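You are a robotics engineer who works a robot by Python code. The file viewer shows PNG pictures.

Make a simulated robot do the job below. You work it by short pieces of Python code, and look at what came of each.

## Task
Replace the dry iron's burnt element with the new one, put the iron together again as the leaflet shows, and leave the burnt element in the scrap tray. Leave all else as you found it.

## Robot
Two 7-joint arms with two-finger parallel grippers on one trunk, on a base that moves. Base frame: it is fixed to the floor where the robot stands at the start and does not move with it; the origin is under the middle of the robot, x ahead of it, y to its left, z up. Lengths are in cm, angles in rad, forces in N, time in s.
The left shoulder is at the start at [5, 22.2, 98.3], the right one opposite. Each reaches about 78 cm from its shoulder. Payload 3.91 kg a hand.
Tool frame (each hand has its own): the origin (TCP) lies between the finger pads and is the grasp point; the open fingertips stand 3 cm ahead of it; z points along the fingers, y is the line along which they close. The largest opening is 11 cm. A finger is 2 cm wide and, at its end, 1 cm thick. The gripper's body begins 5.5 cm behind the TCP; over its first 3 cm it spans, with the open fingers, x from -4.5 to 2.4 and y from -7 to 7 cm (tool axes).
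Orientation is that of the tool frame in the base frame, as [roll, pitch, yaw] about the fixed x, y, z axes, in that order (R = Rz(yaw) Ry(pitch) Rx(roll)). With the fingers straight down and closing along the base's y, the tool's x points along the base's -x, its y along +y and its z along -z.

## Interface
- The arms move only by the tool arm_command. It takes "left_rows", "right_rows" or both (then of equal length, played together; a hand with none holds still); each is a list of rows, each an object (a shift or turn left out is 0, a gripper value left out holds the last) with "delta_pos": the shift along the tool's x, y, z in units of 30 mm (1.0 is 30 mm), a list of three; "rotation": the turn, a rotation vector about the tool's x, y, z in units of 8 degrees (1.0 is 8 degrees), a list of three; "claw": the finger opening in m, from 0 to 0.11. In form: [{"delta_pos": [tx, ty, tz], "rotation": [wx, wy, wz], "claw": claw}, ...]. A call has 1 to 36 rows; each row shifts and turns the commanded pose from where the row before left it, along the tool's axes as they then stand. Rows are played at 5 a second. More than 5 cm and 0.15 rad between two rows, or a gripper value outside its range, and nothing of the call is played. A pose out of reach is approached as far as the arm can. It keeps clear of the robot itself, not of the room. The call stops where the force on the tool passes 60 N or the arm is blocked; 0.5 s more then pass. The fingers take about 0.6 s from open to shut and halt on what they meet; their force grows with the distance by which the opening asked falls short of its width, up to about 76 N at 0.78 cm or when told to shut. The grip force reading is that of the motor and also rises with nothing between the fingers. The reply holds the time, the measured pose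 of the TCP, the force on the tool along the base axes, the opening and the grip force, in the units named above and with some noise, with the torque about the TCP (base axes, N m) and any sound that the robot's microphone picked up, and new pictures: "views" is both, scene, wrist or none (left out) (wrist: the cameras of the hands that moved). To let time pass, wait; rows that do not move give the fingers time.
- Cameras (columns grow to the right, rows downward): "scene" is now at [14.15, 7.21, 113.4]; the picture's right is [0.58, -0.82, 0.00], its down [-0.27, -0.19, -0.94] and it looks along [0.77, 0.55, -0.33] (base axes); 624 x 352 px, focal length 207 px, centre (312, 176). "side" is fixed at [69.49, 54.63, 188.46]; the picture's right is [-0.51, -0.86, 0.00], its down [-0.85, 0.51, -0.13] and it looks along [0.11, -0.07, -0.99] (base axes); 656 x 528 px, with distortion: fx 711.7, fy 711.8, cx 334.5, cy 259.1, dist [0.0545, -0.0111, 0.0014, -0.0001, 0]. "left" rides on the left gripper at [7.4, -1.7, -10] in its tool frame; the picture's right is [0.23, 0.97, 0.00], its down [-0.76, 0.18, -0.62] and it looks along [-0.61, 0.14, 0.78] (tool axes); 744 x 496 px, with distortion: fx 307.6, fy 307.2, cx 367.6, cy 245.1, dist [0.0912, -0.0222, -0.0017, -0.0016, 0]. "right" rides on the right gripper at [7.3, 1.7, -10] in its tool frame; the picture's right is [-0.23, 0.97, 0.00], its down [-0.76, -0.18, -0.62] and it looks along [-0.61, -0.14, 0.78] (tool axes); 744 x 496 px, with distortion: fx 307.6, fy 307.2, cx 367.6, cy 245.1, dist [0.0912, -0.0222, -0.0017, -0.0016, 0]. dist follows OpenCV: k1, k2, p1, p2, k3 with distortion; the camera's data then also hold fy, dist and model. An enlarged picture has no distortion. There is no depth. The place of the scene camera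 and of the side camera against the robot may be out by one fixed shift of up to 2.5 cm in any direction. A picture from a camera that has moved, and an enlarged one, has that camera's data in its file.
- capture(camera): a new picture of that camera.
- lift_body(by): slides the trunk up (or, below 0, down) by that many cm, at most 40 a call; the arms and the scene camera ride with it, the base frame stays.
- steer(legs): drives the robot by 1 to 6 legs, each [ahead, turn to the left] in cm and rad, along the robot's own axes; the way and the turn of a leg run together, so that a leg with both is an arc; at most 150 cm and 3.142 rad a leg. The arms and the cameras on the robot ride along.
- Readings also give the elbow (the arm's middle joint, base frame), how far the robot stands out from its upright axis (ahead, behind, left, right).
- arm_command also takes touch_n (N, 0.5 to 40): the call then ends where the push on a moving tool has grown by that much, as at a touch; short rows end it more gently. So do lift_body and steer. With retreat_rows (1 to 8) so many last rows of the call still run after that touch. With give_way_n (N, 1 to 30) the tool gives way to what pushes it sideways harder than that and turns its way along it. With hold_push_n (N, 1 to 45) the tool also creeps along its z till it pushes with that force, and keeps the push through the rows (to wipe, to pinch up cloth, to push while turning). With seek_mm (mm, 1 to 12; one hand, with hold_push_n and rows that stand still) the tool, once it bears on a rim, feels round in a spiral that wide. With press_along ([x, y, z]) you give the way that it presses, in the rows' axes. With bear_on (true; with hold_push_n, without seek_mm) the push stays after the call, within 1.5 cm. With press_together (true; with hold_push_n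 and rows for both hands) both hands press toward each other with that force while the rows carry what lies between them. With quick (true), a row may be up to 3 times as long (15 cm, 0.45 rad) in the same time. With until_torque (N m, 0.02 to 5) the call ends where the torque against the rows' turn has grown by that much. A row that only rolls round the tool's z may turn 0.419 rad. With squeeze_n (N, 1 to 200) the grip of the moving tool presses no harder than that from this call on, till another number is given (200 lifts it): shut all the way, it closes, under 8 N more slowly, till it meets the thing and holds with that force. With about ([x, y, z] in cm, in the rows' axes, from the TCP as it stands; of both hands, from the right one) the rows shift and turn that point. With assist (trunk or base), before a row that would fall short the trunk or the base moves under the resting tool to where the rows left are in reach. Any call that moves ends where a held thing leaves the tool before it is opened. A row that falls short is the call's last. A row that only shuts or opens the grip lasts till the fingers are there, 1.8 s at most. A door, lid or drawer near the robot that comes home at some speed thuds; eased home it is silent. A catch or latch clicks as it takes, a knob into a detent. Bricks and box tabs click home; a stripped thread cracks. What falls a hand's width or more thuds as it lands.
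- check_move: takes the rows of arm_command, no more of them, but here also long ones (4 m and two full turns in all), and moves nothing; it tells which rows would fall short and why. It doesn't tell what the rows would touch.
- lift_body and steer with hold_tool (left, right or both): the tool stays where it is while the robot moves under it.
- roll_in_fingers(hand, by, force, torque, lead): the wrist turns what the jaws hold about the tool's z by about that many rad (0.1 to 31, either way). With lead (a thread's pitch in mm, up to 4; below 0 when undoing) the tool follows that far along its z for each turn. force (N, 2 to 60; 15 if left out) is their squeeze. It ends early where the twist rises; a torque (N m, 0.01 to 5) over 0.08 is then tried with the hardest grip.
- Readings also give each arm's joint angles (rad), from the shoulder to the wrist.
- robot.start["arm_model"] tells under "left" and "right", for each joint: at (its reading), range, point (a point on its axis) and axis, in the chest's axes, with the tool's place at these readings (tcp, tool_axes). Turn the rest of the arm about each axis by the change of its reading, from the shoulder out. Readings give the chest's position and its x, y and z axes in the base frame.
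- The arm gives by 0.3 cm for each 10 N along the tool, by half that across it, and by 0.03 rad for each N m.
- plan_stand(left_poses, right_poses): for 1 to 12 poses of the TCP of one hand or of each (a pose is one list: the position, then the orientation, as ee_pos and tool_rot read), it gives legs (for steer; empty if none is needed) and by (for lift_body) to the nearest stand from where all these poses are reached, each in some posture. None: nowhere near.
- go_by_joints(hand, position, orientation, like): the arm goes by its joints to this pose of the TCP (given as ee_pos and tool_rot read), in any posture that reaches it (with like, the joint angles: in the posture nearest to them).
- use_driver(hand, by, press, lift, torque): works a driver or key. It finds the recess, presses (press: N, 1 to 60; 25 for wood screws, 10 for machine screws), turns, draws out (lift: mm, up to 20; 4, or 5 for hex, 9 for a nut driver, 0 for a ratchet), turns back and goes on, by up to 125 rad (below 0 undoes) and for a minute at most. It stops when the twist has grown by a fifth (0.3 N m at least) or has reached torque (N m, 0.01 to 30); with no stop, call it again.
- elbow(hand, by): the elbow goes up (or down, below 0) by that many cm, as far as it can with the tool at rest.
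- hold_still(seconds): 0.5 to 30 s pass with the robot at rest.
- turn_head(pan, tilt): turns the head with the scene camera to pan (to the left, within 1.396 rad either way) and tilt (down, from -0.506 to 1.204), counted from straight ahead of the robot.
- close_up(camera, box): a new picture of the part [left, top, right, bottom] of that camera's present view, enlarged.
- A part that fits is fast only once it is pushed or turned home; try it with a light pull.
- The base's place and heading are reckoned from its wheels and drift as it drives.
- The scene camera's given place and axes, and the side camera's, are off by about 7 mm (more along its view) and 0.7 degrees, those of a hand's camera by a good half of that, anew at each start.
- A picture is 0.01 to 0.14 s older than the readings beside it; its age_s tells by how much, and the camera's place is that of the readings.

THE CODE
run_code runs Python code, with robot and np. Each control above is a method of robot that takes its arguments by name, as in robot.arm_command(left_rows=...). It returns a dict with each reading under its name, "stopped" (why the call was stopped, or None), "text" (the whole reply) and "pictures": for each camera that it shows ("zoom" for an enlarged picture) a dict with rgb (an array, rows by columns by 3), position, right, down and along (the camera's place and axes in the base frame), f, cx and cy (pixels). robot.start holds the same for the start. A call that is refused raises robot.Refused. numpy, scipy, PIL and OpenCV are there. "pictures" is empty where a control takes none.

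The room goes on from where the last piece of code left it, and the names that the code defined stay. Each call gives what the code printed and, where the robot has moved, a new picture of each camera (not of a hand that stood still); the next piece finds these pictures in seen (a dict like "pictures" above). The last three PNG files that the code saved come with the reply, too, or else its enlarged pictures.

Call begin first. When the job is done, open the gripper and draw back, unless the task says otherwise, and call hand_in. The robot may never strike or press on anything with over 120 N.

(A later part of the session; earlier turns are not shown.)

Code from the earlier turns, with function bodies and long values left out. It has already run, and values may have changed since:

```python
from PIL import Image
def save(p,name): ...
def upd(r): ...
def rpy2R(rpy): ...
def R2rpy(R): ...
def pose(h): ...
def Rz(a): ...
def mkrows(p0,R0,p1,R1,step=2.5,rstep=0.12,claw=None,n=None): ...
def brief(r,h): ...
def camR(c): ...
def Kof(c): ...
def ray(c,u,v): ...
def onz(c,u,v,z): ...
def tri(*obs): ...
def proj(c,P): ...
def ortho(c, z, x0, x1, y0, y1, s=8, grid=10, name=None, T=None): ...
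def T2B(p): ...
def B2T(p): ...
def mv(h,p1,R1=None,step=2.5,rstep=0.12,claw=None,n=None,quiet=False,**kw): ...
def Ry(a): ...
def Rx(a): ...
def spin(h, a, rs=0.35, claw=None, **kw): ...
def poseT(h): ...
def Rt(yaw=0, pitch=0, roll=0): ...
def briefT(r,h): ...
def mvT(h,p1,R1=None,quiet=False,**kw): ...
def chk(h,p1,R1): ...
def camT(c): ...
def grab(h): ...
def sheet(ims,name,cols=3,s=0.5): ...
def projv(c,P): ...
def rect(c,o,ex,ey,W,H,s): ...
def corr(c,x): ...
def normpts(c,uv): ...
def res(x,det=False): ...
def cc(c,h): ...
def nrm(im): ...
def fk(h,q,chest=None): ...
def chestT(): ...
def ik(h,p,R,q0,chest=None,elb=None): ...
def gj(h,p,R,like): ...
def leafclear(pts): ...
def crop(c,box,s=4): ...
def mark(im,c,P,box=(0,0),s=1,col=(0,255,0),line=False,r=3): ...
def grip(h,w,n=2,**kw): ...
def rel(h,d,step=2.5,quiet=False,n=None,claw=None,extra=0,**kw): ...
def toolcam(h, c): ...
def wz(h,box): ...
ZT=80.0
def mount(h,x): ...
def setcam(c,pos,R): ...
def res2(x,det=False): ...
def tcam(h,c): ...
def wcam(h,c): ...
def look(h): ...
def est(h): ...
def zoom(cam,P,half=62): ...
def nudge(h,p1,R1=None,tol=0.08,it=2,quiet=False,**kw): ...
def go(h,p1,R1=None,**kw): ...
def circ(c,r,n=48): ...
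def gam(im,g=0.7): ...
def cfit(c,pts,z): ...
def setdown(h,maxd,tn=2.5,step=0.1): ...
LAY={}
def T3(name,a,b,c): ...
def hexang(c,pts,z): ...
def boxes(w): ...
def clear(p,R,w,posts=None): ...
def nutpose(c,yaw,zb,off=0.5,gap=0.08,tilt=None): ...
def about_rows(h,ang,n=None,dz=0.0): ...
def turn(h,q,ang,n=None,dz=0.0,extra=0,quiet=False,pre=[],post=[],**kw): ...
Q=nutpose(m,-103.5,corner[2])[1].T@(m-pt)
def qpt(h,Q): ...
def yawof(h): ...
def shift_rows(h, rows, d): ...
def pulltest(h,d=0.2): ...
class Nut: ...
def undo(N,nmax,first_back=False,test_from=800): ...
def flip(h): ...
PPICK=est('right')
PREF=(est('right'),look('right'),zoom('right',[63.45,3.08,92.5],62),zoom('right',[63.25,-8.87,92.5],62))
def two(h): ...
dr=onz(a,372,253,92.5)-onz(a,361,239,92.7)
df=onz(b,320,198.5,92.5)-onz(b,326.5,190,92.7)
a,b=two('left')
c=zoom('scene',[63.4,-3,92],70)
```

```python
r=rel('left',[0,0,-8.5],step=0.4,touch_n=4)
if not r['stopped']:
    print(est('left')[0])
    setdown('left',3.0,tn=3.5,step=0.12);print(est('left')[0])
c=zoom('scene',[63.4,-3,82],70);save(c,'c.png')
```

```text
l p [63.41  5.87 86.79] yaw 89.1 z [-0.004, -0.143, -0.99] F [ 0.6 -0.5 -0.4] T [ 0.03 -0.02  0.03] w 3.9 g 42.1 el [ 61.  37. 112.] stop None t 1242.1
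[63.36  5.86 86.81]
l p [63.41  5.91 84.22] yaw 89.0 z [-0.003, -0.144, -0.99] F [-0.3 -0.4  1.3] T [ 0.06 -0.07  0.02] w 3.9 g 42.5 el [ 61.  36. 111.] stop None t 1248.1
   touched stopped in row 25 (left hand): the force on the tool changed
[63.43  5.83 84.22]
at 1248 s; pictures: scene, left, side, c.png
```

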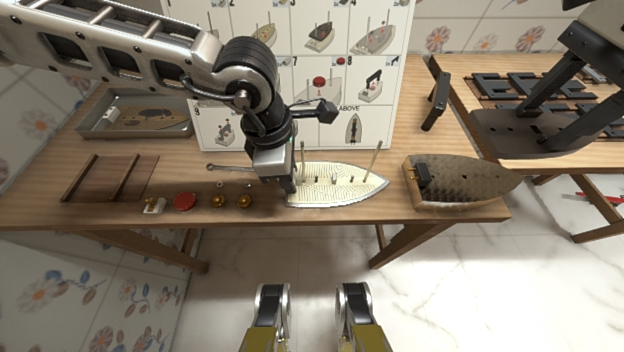

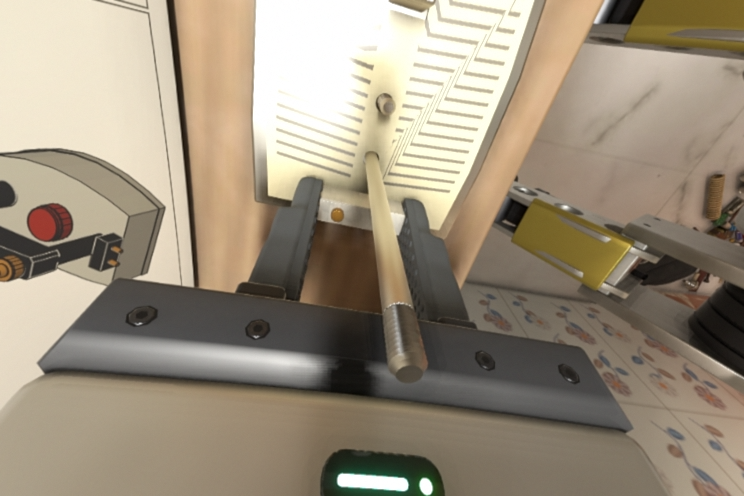

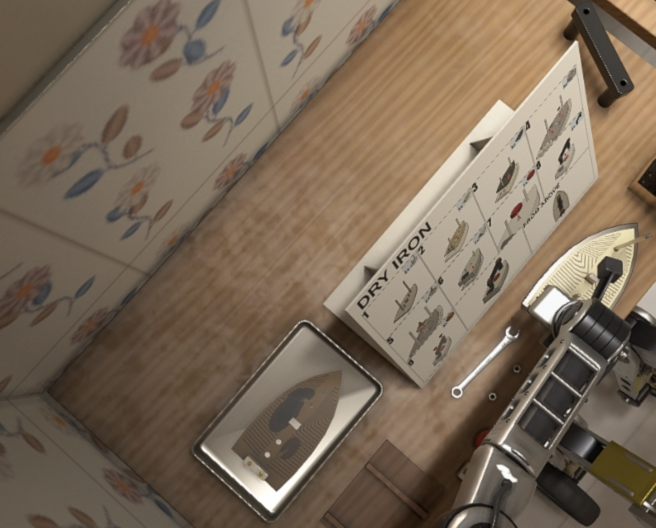

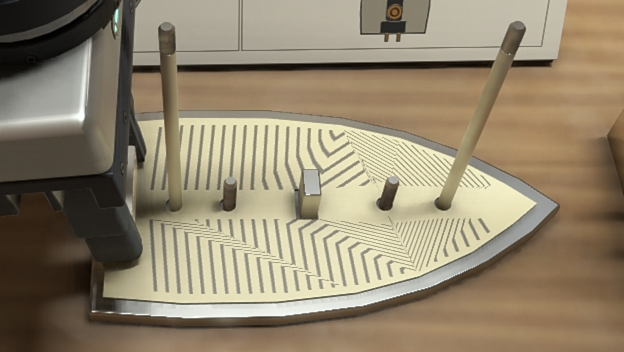

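```python
r=grip('left',0.054,n=3)
r=rel('left',[0,0.3,13],step=1.5)
r=mvT('left',[58,28,101],Rt(60))
c=zoom('scene',[63.4,-3,82],70);save(c,'c.png')
print(PREF[0][0],np.round(PREF[0][1],4))
r=mvT('right',[63.36,-2.56,99.3],Rt(-91),step=1.5)
r=go('right',[63.36,-2.56,97.5],Rt(-91),step=0.4,touch_n=3)
a=zoom('right',[63.45,3.08,93.5],62);save(a,'a.png')
```

```text
l p [63.33  5.79 84.2 ] yaw 89.1 z [-0.005, -0.142, -0.99] F [-0.4  0.1  0.2] T [-0.01 -0.01  0.01] w 5.38 g 0.1 el [ 61.  36. 111.] stop None t 1249.1
l p [63.56  6.15 97.05] yaw 89.1 z [-0.003, -0.146, -0.989] F [-0.5  0.8  0.3] T [ 0.02 -0.01 -0.01] w 5.38 g 0.0 el [ 60.  38. 118.] stop None t 1251.4
l p [ 57.94  27.91 101.17] yaw 59.7 z [-0.008, 0.002, -1.0] F [-0.5  0.8  0.1] T [-0.    0.02 -0.01] w 5.38 g 0.1 el [ 43.  52. 114.] stop None t 1253.8
[63.23 -2.54 95.91] [[ 0.02  1.    0.  ]
 [ 1.   -0.02 -0.  ]
 [-0.    0.   -1.  ]]
r p [63.4  -2.64 99.33] yaw -91.0 z [0.004, -0.002, -1.0] F [-0.3  0.7 -8.2] T [-0.03 -0.01 -0.01] w 5.56 g 74.0 el [ 61. -31. 117.] stop None t 1257.9
r p [63.5  -2.35 97.56] yaw -90.8 z [0.001, -0.003, -1.0] F [ 0.6  0.4 -9.4] T [-0.03 -0.01  0.01] w 5.56 g 73.3 el [ 61. -31. 116.] stop None t 1260.3
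   est [63.51 -2.38 97.5 ]
at 1260 s; pictures: scene, right, left, side, c.png, a.png
```

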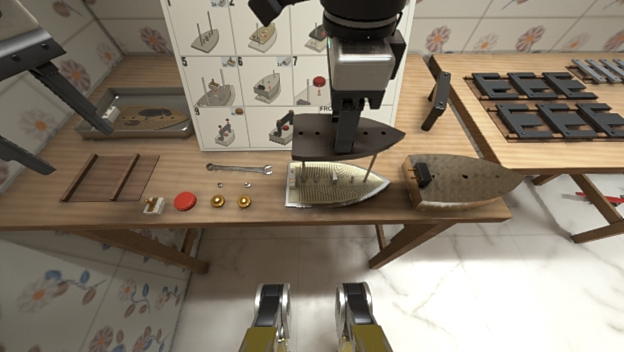

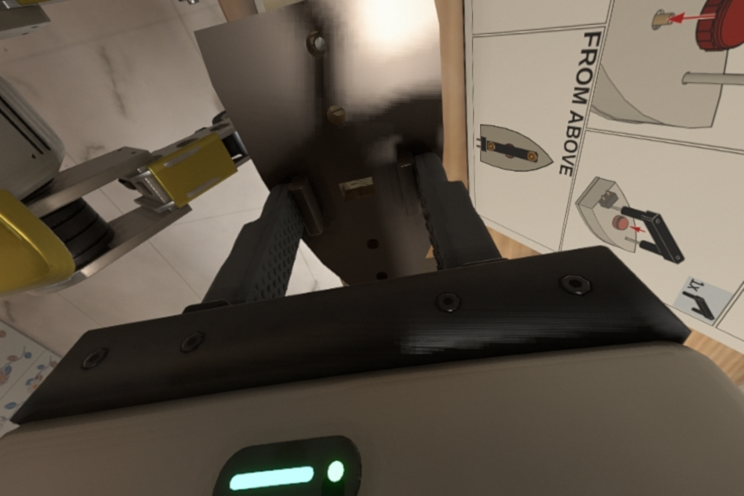

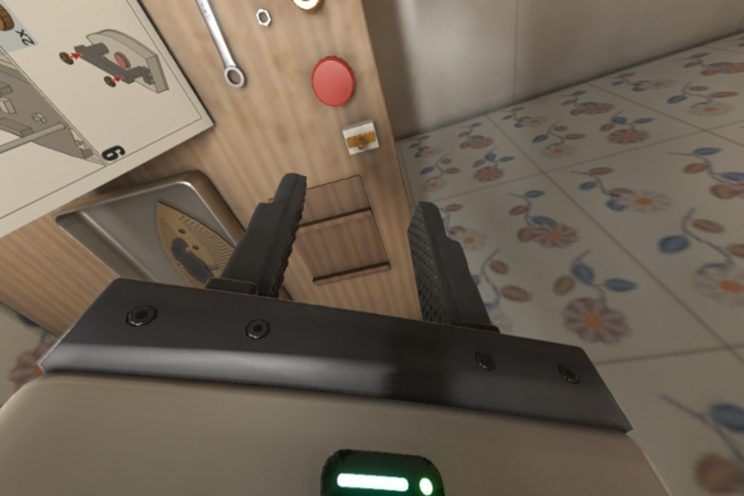

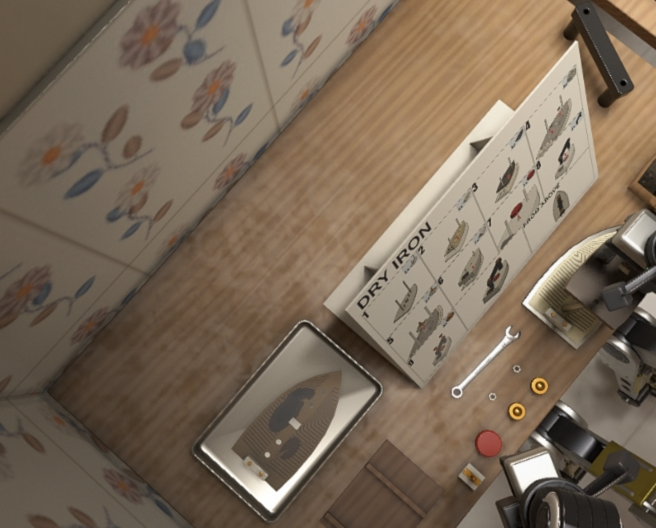

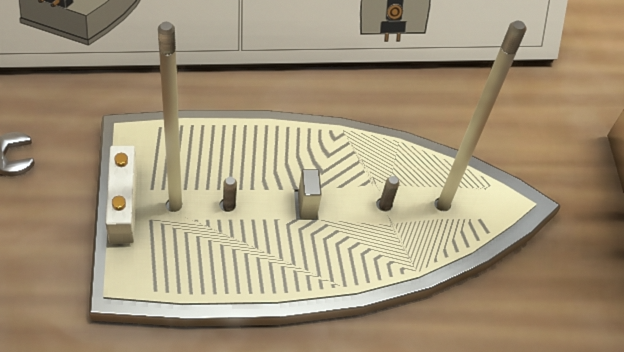

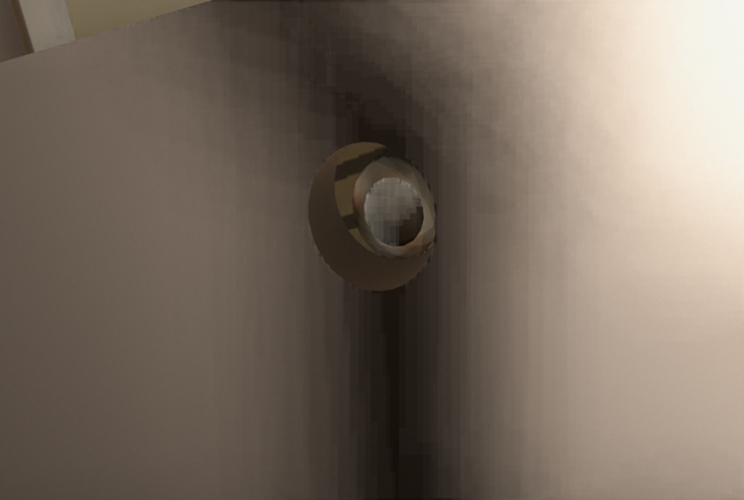

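```python
zt=a['tool'][0][2]
d=onz(a,394,212,92.55)-onz(a,373,216,zt-3.25);print(d)
print('ref',onz(PREF[2],359,252,92.55)-onz(PREF[2],352,244,PREF[2]['tool'][0][2]-3.25))
p,R=est('right')
rows=mkrows(p,R,p+[d[0],d[1],-0.2],Rt(-91.0),n=2)+[{}]*2
r=upd(robot.arm_command(right_rows=rows));briefT(r,'right')
a=zoom('right',[63.45,3.08,93.5],62);save(a,'a.png')
r=rel('right',[0,0,-1.8],step=0.1,touch_n=4);print(est('right')[0])
b=zoom('right',[63.25,-8.87,92.5],62);save(b,'b.png')
```

```text
[-0.12 -0.16 -1.7 ]
ref [ 0.01 -0.06 -0.11]
r p [63.29 -2.7  97.24] yaw -91.5 z [0.001, 0.004, -1.0] F [ 0.6  0.8 -8. ] T [0.02 0.   0.03] w 5.56 g 73.4 el [ 61. -31. 115.] stop None t 1261.2
r p [63.37 -2.66 95.39] yaw -91.5 z [0.001, 0.004, -1.0] F [ 0.8 -0.4 -8.6] T [-0.02 -0.   -0.02] w 5.56 g 73.4 el [ 61. -32. 114.] stop None t 1265.2
[63.35 -2.62 95.43]
at 1265 s; pictures: scene, right, side, a.png, b.png
```

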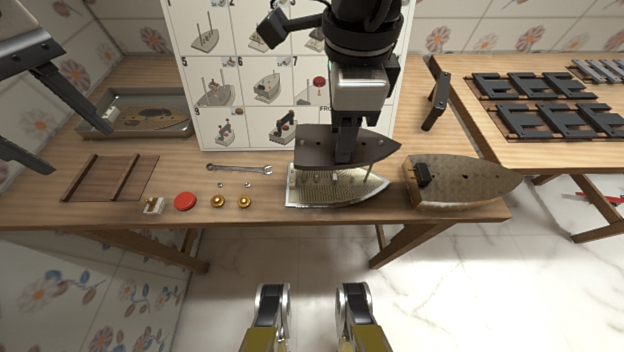

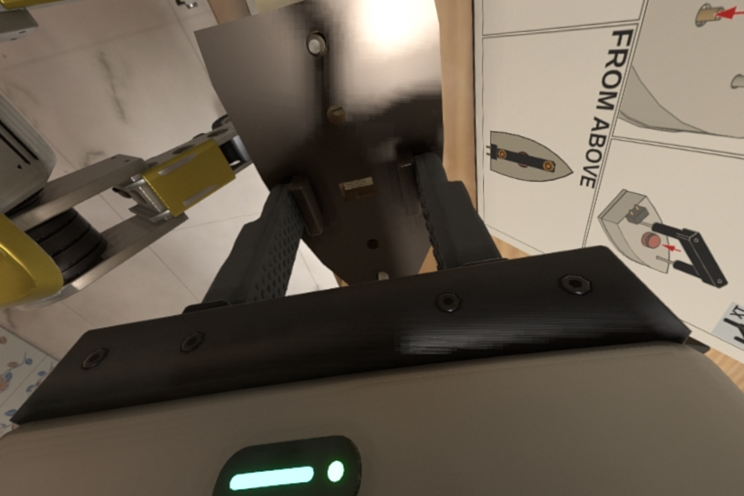

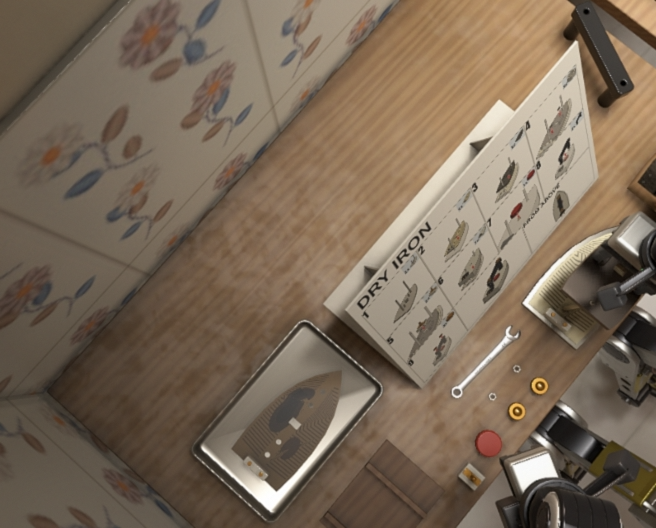

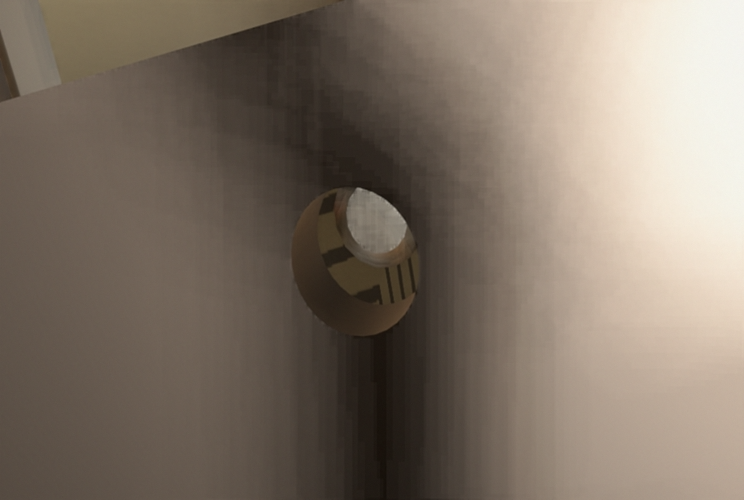

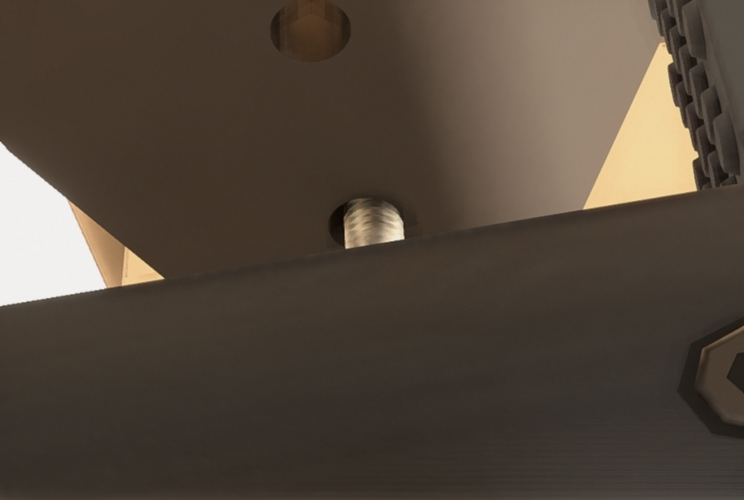

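```python
p,R=est('right')
r=upd(robot.arm_command(right_rows=mkrows(p,R,[63.38,-2.56,93],Rt(-91.1),n=8),touch_n=5));briefT(r,'right')
if not r['stopped']: r=rel('right',[0,0,-5.2],step=0.4,touch_n=5)
if not r['stopped']:
    print(est('right')[0])
    setdown('right',3.0,tn=7,step=0.12);print(est('right')[0],PPICK[0])
c=zoom('scene',[63.4,-3,82],70);save(c,'c.png')
```

```text
r p [63.25 -2.66 93.08] yaw -90.9 z [-0.002, 0.004, -1.0] F [-0.7  0.5 -8.5] T [ 0.03 -0.03  0.  ] w 5.56 g 72.9 el [ 62. -31. 114.] stop None t 1267.3
r p [63.26 -2.61 87.93] yaw -90.9 z [-0.004, 0.004, -1.0] F [ 0.3  0.2 -7.3] T [ 0.01 -0.    0.  ] w 5.56 g 72.9 el [ 62. -31. 110.] stop None t 1270.3
[63.2  -2.58 87.93]
r p [63.31 -2.6  85.41] yaw -91.1 z [0.001, -0.004, -1.0] F [ 0.2  0.5 -8.6] T [ 0.01  0.01 -0.01] w 5.56 g 73.1 el [ 62. -31. 109.] stop None t 1276.2
   touched stopped in row 24 (right hand): the force on the tool change
[63.27 -2.66 85.46] [63.36 -2.54 85.37]
at 1276 s; pictures: scene, right, side, c.png
```

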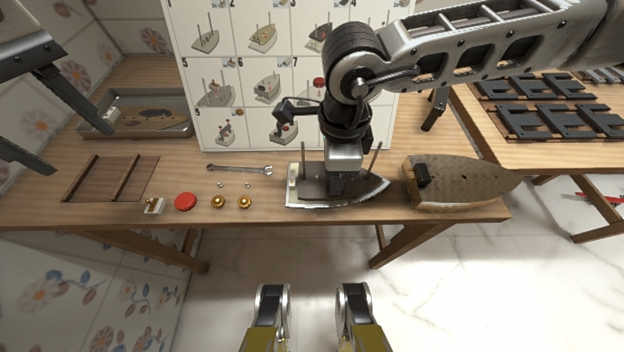

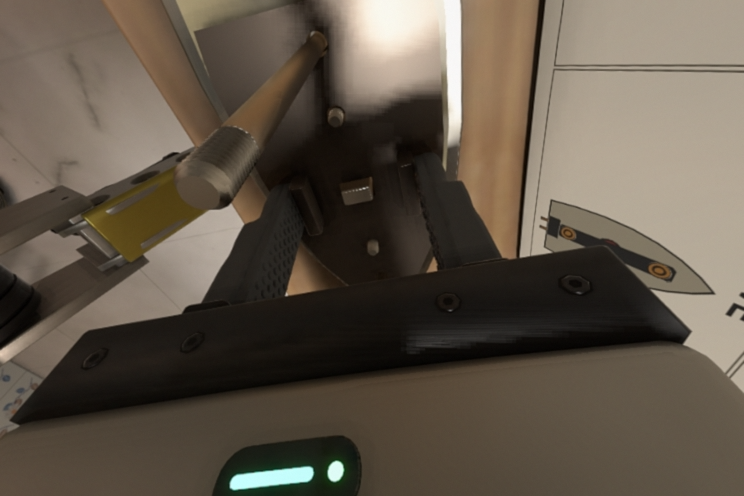

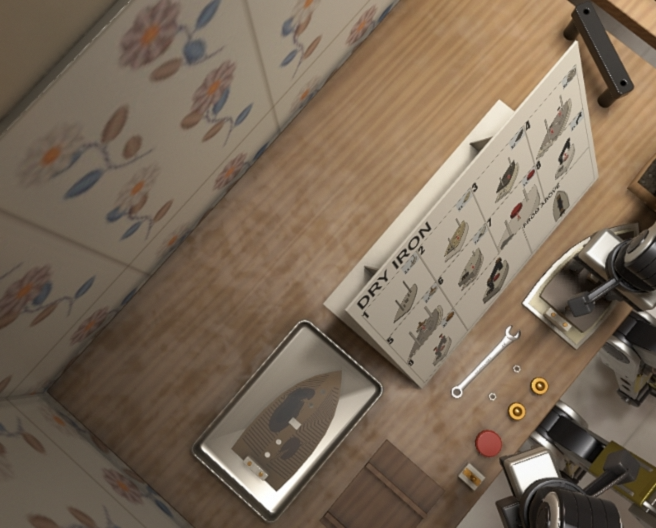

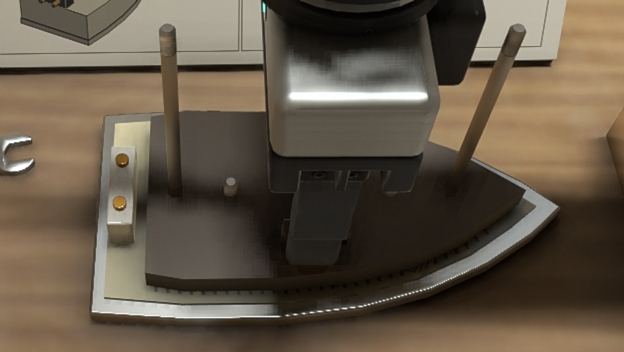

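```python
r=rel('right',[0,0,-0.45],step=0.12,extra=2)
r=grip('right',0.072,n=3)
r=rel('right',[0,0,12.5],step=1.5)
c=zoom('scene',[63.4,-3,82],70);save(c,'c.png')
r=mvT('left',[55,35,102],Rt(60))
p,R=nutpose([63.3,14.4],-91,ZT)
r=mvT('right',p+[0,0,15],R,claw=0.019)
r=go('right',p+[0,0,1.0],R,step=1.5)
Z1=zoom('right',[63.3,14.4,80.5],62);save(Z1,'a.png')
```

```text
r p [63.3  -2.59 85.49] yaw -91.1 z [0.003, -0.002, -1.0] F [ 0.2 -1.   4.7] T [-0.05  0.11 -0.01] w 5.56 g 73.1 el [ 62. -31. 109.] stop None t 1277.5
r p [63.31 -2.61 85.5 ] yaw -91.1 z [0.003, -0.002, -1.0] F [0.5 0.3 0.2] T [-0.02 -0.02  0.04] w 7.25 g 0.2 el [ 62. -31. 110.] stop None t 1279.3
r p [63.18 -2.42 97.42] yaw -91.0 z [0.003, -0.002, -1.0] F [0.6 0.3 0.1] T [-0.    0.02  0.01] w 7.25 g 0.1 el [ 62. -31. 115.] stop None t 1281.7
l p [ 55.12  35.02 102.12] yaw 59.9 z [0.004, -0.004, -1.0] F [-0.2  0.3 -1.9] T [ 0.01 -0.   -0.01] w 5.38 g 0.0 el [ 35.  54. 111.] stop None t 1282.9
r p [63.19 14.03 98.38] yaw -91.1 z [0.003, 0.261, -0.965] F [ 0.4 -0.  -0.1] T [0.02 0.   0.04] w 1.87 g 0.0 el [ 64. -20. 114.] stop None t 1284.8
r p [63.35 14.05 84.23] yaw -91.1 z [0.005, 0.262, -0.965] F [0.  0.1 0.3] T [-0.02 -0.   -0.01] w 1.87 g 0.0 el [ 64. -20. 107.] stop None t 1288.1
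   est [63.31 14.11 84.22]
at 1288 s; pictures: scene, right, left, side, c.png, a.png
```

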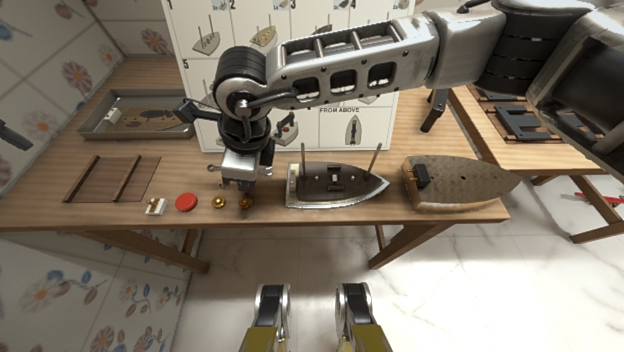

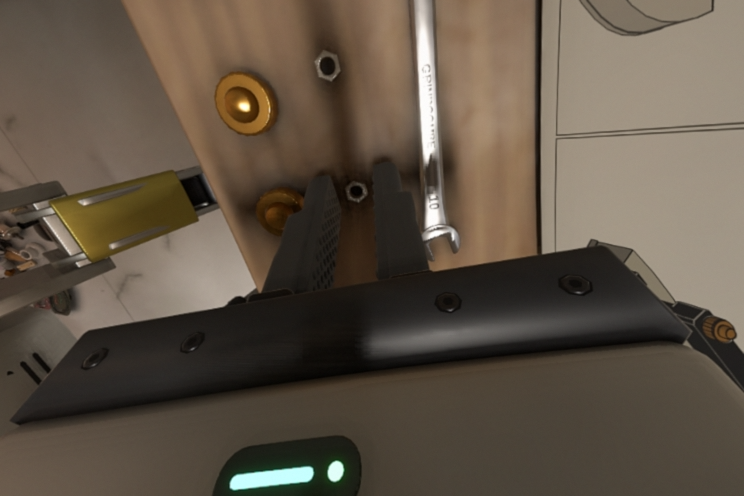

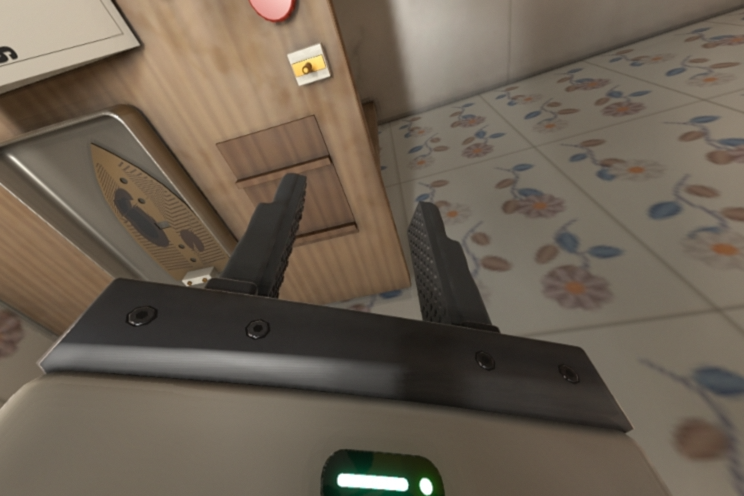

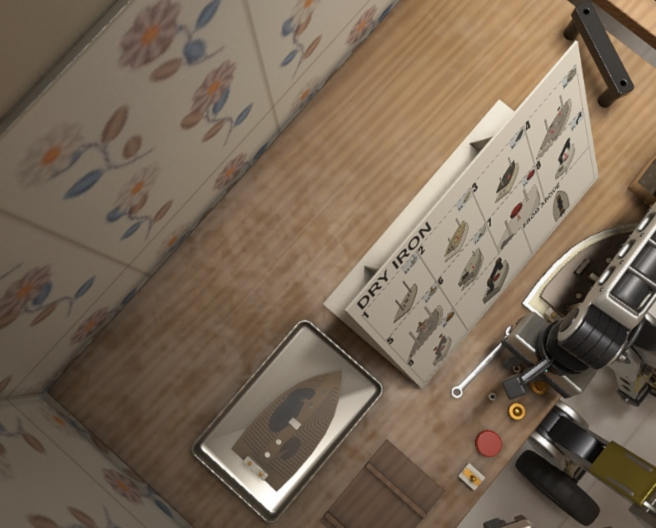

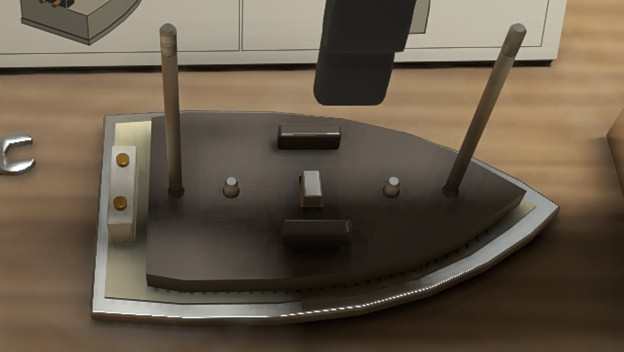

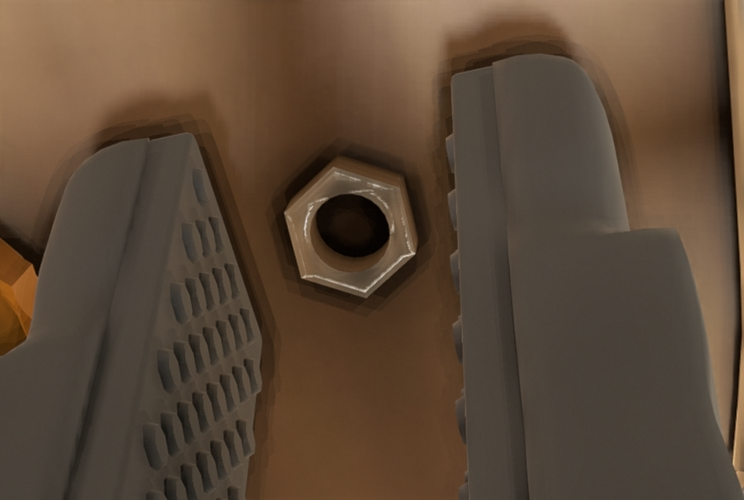

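```python
import inspect
print(poseT('right'), est('right'), ZT, Q)
```

```text
(array([63.35, 14.05, 84.23]), array([[ 0.02,  1.  ,  0.01],
       [ 0.96, -0.02,  0.26],
       [ 0.26,  0.  , -0.97]])) (array([63.31, 14.11, 84.22]), array([[ 0.02,  1.  ,  0.01],
       [ 0.96, -0.02,  0.26],
       [ 0.26,  0.  , -0.97]])) 80.0 [-0.41 -0.    2.72]
at 1288 s; pictures: none, as the robot has not moved
```

```python
print([k for k in dir(Nut) if not k.startswith('__')])
pts=[(335,166),(401,185),(417,254),(366,297),(301,279),(284,212)]
print(hexang(Z1,pts,80.5))
print(LAY.get('nutR'),LAY.get('nutF'))
save(Z1,'a.png')
```

```text
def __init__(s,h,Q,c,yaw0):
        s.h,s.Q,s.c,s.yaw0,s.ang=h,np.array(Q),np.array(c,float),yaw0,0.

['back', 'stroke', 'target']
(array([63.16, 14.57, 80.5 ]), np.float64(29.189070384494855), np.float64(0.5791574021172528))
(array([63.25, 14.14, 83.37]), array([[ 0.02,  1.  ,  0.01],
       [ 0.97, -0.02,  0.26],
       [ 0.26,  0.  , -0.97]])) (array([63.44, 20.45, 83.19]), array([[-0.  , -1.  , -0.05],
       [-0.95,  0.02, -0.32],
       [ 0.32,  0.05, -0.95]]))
at 1288 s; pictures: a.png
```

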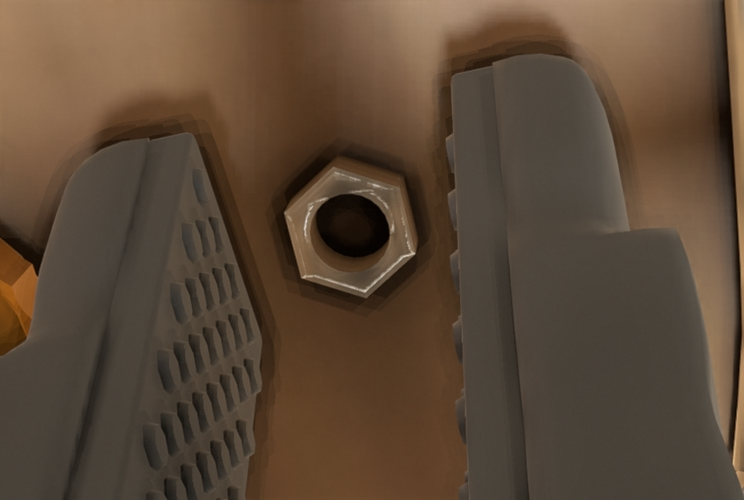

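```python
m,a,_=hexang(Z1,pts,80.5)
p,R=nutpose(m,-91,ZT)
print(p, R@Q+p)
go('right',p+[0,0,0.4],R,step=0.5)
setdown('right',0.8,2.5,0.1)
print(est('right')[0])
Z1=zoom('right',[m[0],m[1],80.3]);save(Z1,'a.png')
```

```text
[63.16 14.26 83.24] [63.16 14.57 80.5 ]
r p [63.24 14.16 83.63] yaw -91.0 z [0.003, 0.262, -0.965] F [0.  0.4 0.7] T [-0.01  0.03  0.  ] w 1.87 g 0.1 el [ 63. -20. 107.] stop None t 1288.8
   est [63.15 14.21 83.65]
r p [63.06 14.15 83.23] yaw -91.0 z [0.003, 0.262, -0.965] F [ 0.2 -0.4  0.3] T [-0.01  0.03 -0.05] w 1.87 g 0.0 el [ 64. -19. 106.] stop None t 1291.2
   touched stopped in row 7 (right hand): the force on the tool changed
[63.09 14.2  83.18]
at 1291 s; pictures: scene, right, side, a.png
```

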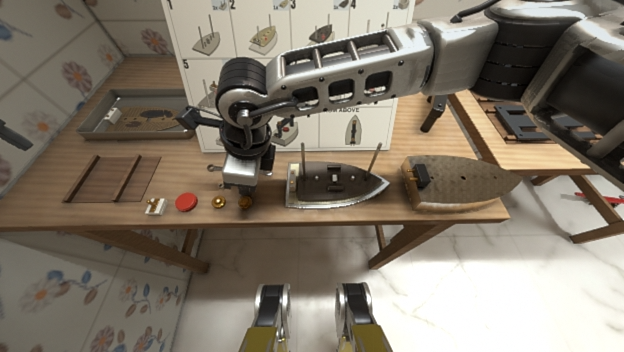

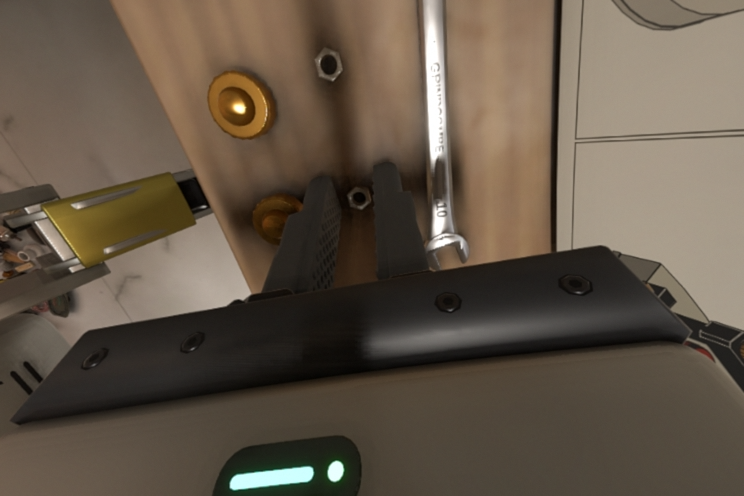

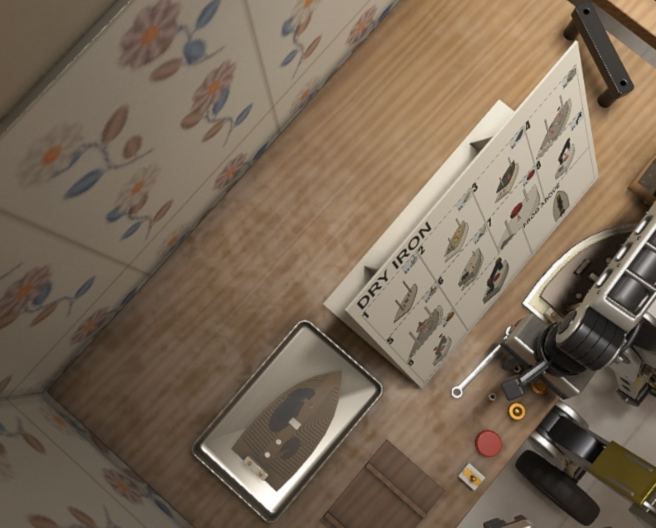

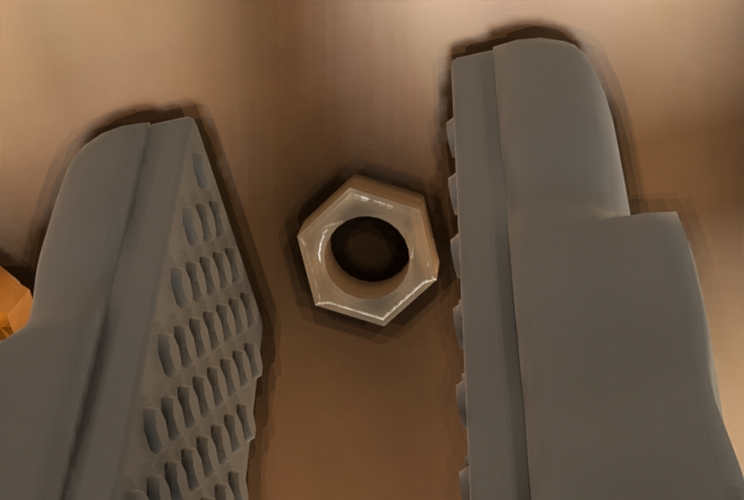

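```python
rel('right',[0.05,0,0.05],n=1,extra=1)
grip('right',0.0,2,squeeze_n=30)
print(est('right')[0], qpt('right',Q))
Z1=zoom('right',[m[0],m[1],80.3],half=45);save(Z1,'a.png')
rel('right',[0,0,1.0],step=0.5,extra=1)
Z2=zoom('right',[m[0],m[1],81.3],half=45);save(Z2,'b.png')
```

```text
r p [63.06 14.15 83.23] yaw -91.0 z [0.003, 0.262, -0.965] F [0.6 0.2 0.7] T [ 0.01 -0.    0.  ] w 1.87 g 0.0 el [ 64. -19. 106.] stop None t 1291.6
r p [63.08 14.17 83.24] yaw -91.0 z [0.003, 0.253, -0.967] F [ 0.   0.4 -0.4] T [ 0.   -0.02 -0.01] w 0.9 g 28.7 el [ 64. -19. 107.] stop None t 1292.8
[63.06 14.21 83.2 ] [63.08 14.47 80.5 ]
r p [63.11 14.27 84.09] yaw -91.0 z [0.005, 0.253, -0.967] F [-0.2  0.1 -0.6] T [-0.01  0.04  0.01] w 0.9 g 28.1 el [ 64. -19. 107.] stop None t 1293.5
at 1294 s; pictures: scene, right, side, a.png, b.png
```

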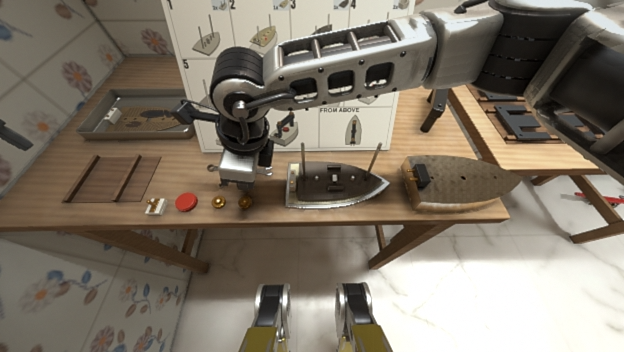

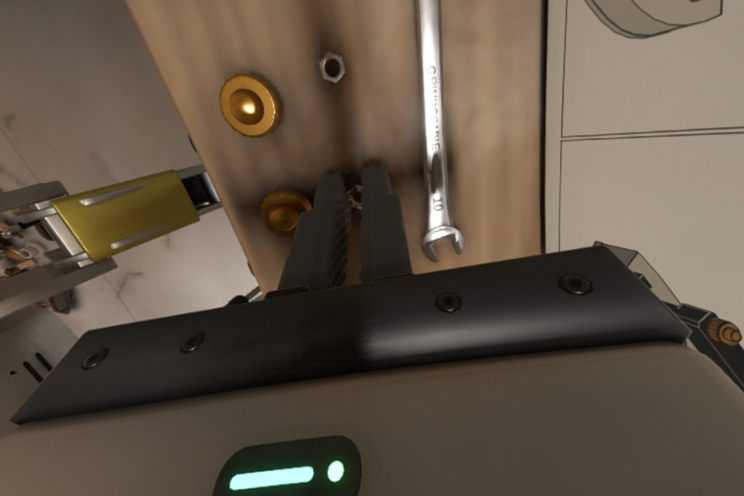

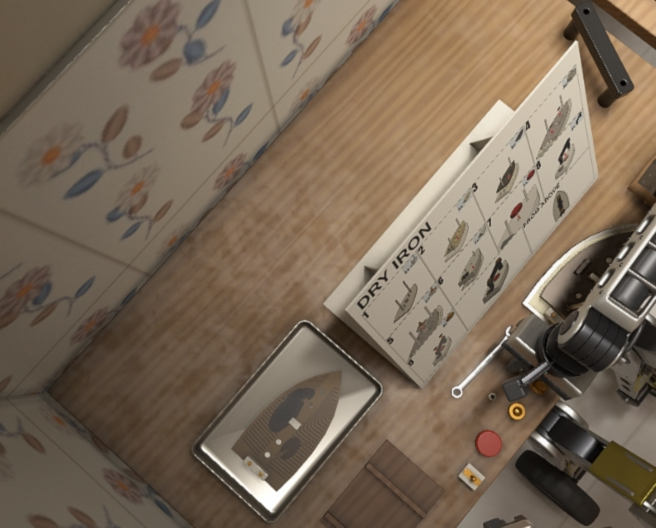

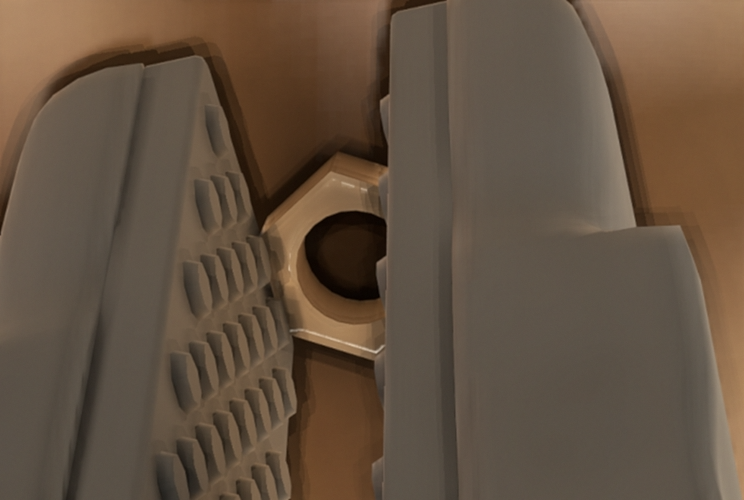

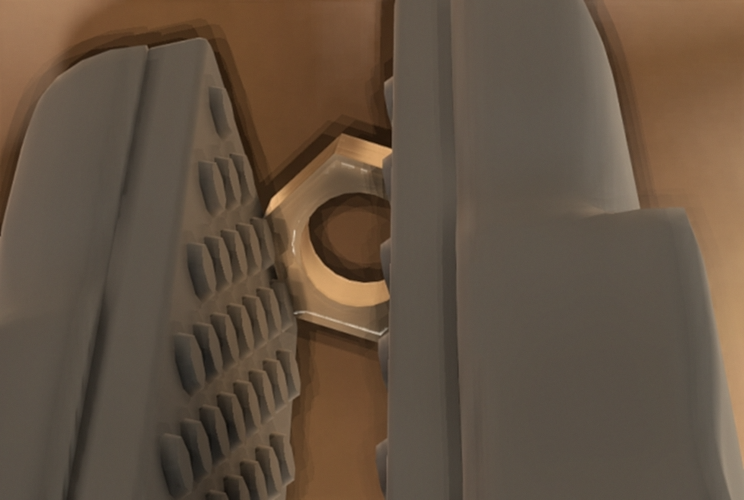

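```python
P=onz(Z1,353,267,80.5);p,R=Z1['tool']
QR=R.T@(P-p);print(P,QR)
RN=R.copy()  # tool orientation at which nut is level
print(RN[:,2], yawof('right'))
pp,_=nutpose([63.42,0.75],-91,82.15);print(pp, clear(pp,Rt(-91,-15),1.0), clear(pp+[0,0,3],Rt(-91,-15),1.0),clear(pp+[0,0,8],Rt(-91,-15),1.0),clear(pp+[0,0,12],Rt(-91,-15),1.0))
rel('right',[0,0,14],step=2)
```

```text
[63.06 14.54 80.5 ] [-0.36  0.    2.69]
[ 0.    0.25 -0.97] -90.96460369745867
[63.41  0.44 85.39] [(np.float64(0.72), 6), (np.float64(2.4), 1)] [(np.float64(0.72), 6), (np.float64(3.18), 1)] [(np.float64(0.72), 6), (np.float64(6.02), 1)] [(np.float64(2.35), 6), (np.float64(9.02), 6)]
r p [63.18 14.18 98.18] yaw -91.0 z [0.003, 0.253, -0.967] F [-0.4  0.1 -0.2] T [-0.04  0.   -0.01] w 0.9 g 29.0 el [ 64. -19. 114.] stop None t 1295.4
at 1295 s; pictures: scene, right, side
```

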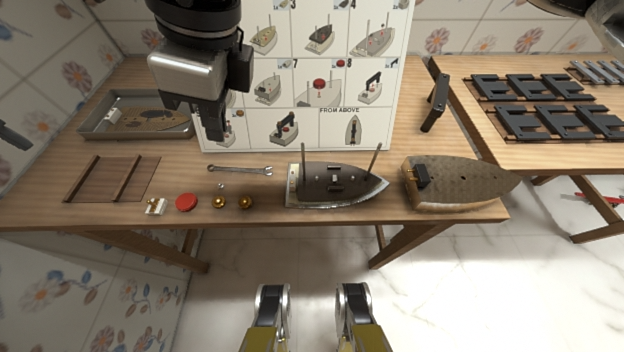

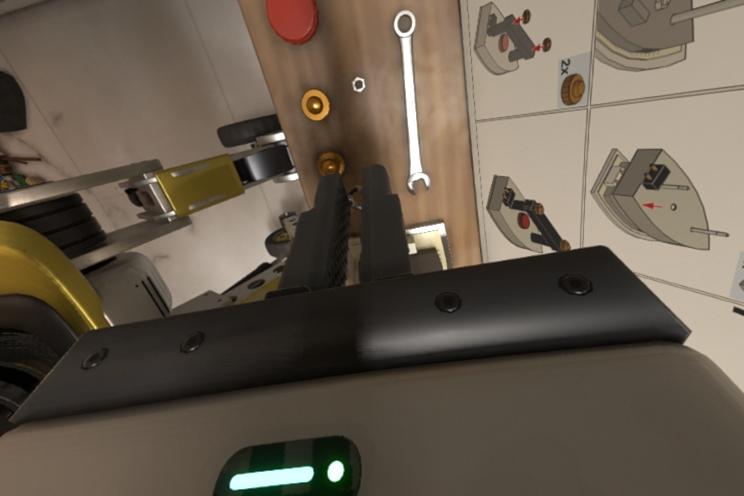

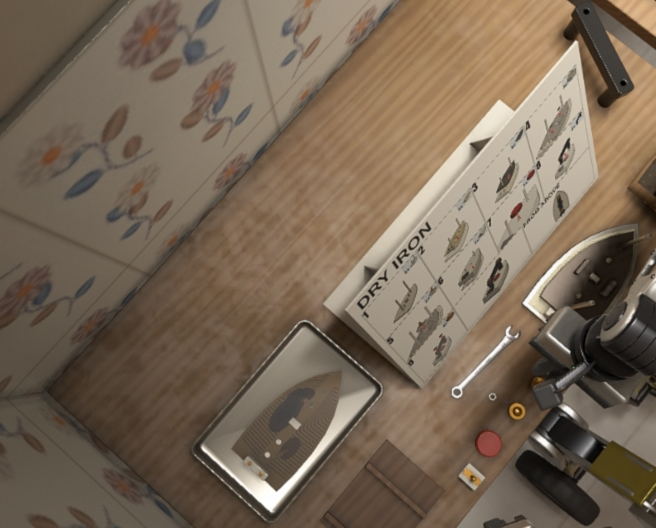

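```python
def qpose(c,R,Q): return np.array(c,float)-R@Q
pt=qpose([63.42,0.75,84.0],RN,QR);print(pt)
mvT('right',[pt[0],pt[1],98.2],RN,step=2)
go('right',[pt[0],pt[1],93],RN,step=1.5,touch_n=5)
go('right',pt+[0,0,1.0],RN,step=1,touch_n=5)
Z1=zoom('right',[63.42,0.75,83.5],half=55);save(Z1,'a.png')
print(projv(Z1,[63.42,0.75,82.95]))
```

```text
[63.42  0.41 86.7 ]
r p [63.46  0.5  98.15] yaw -91.0 z [0.005, 0.256, -0.967] F [ 0.2 -0.1 -0.6] T [0.   0.01 0.02] w 0.9 g 28.9 el [ 61. -33. 113.] stop None t 1297.2
r p [63.51  0.45 92.99] yaw -90.9 z [0.001, 0.254, -0.967] F [-0.3  0.5 -0.7] T [ 0.01  0.02 -0.03] w 0.9 g 28.2 el [ 61. -33. 110.] stop None t 1299.6
   est [63.44  0.45 92.97]
r p [63.39  0.53 87.67] yaw -90.9 z [0.001, 0.254, -0.967] F [-0.3 -0.6  0.4] T [0.01 0.01 0.  ] w 0.9 g 29.2 el [ 61. -33. 108.] stop None t 1303.3
   est [63.37  0.5  87.66]
[[376.57 229.79]]
at 1303 s; pictures: scene, right, side, a.png
```

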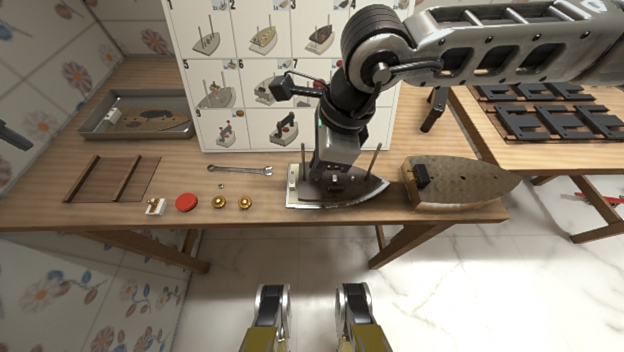

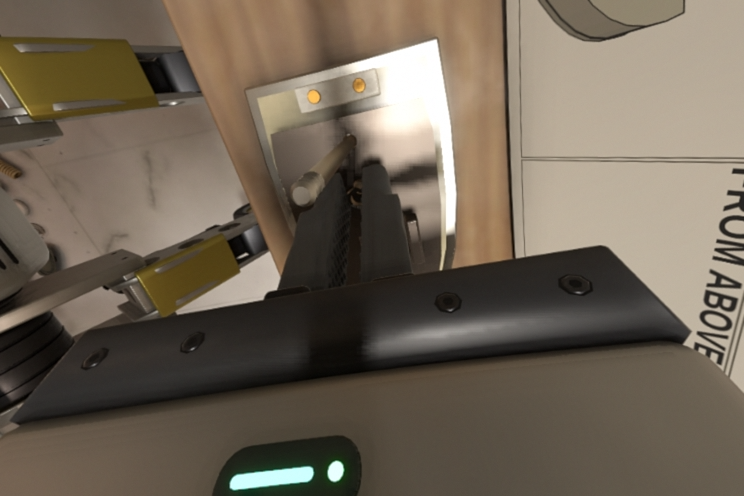

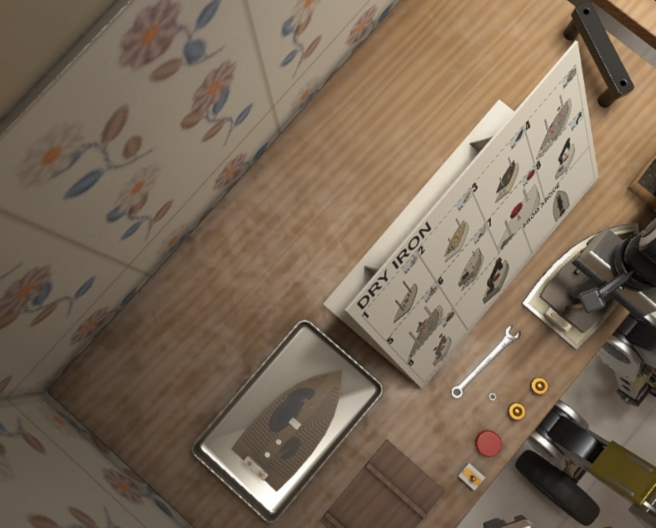

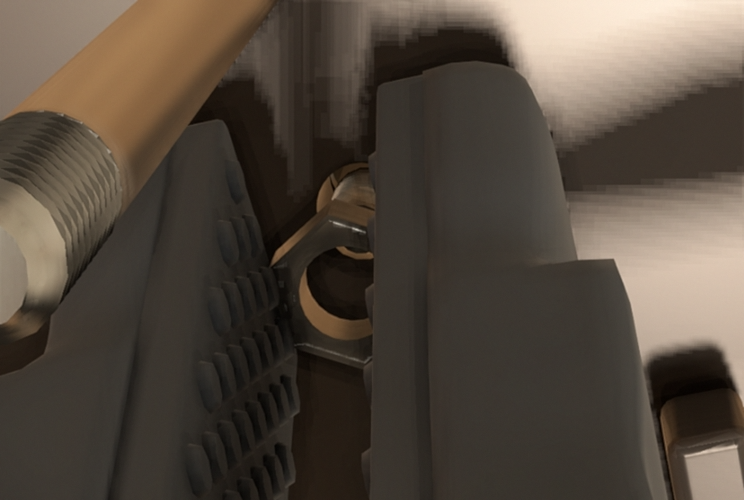

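```python
def bright(pic,g=0.55):
    d=dict(pic);d['rgb']=(255*(pic['rgb']/255.)**g).astype(np.uint8);return d
def circ(pic,c,r,col=(0,255,0)):
    import cv2
    im=np.ascontiguousarray(pic['rgb']).copy()
    for a in np.linspace(0,2*np.pi,36,endpoint=False):
        u,v=projv(pic,np.array(c)+[r*np.cos(a),r*np.sin(a),0])[0]
        cv2.circle(im,(int(round(u)),int(round(v))),1,col,-1)
    d=dict(pic);d['rgb']=im;return d
save(circ(bright(Z1),[63.42,0.75,82.95],0.3),'a.png')
pt=qpose([63.40,0.78,83.8],RN,QR)
go('right',pt,RN,step=0.3,touch_n=3)
Z2=zoom('right',[63.42,0.75,83.3],half=40)
p,R=Z2['tool'];print('nut top',p+R@QR)
save(circ(circ(bright(Z2),[63.42,0.75,82.95],0.3),p+R@QR,0.3,(255,0,0)),'b.png')
```

```text
r p [63.44  0.35 86.41] yaw -91.1 z [0.004, 0.256, -0.967] F [ 0.3 -0.7 -0.2] T [-0.02  0.02 -0.01] w 0.9 g 28.5 el [ 61. -33. 107.] stop None t 1305.4
   est [63.41  0.4  86.43]
nut top [63.42  0.74 83.73]
at 1305 s; pictures: scene, right, side, a.png, b.png
```

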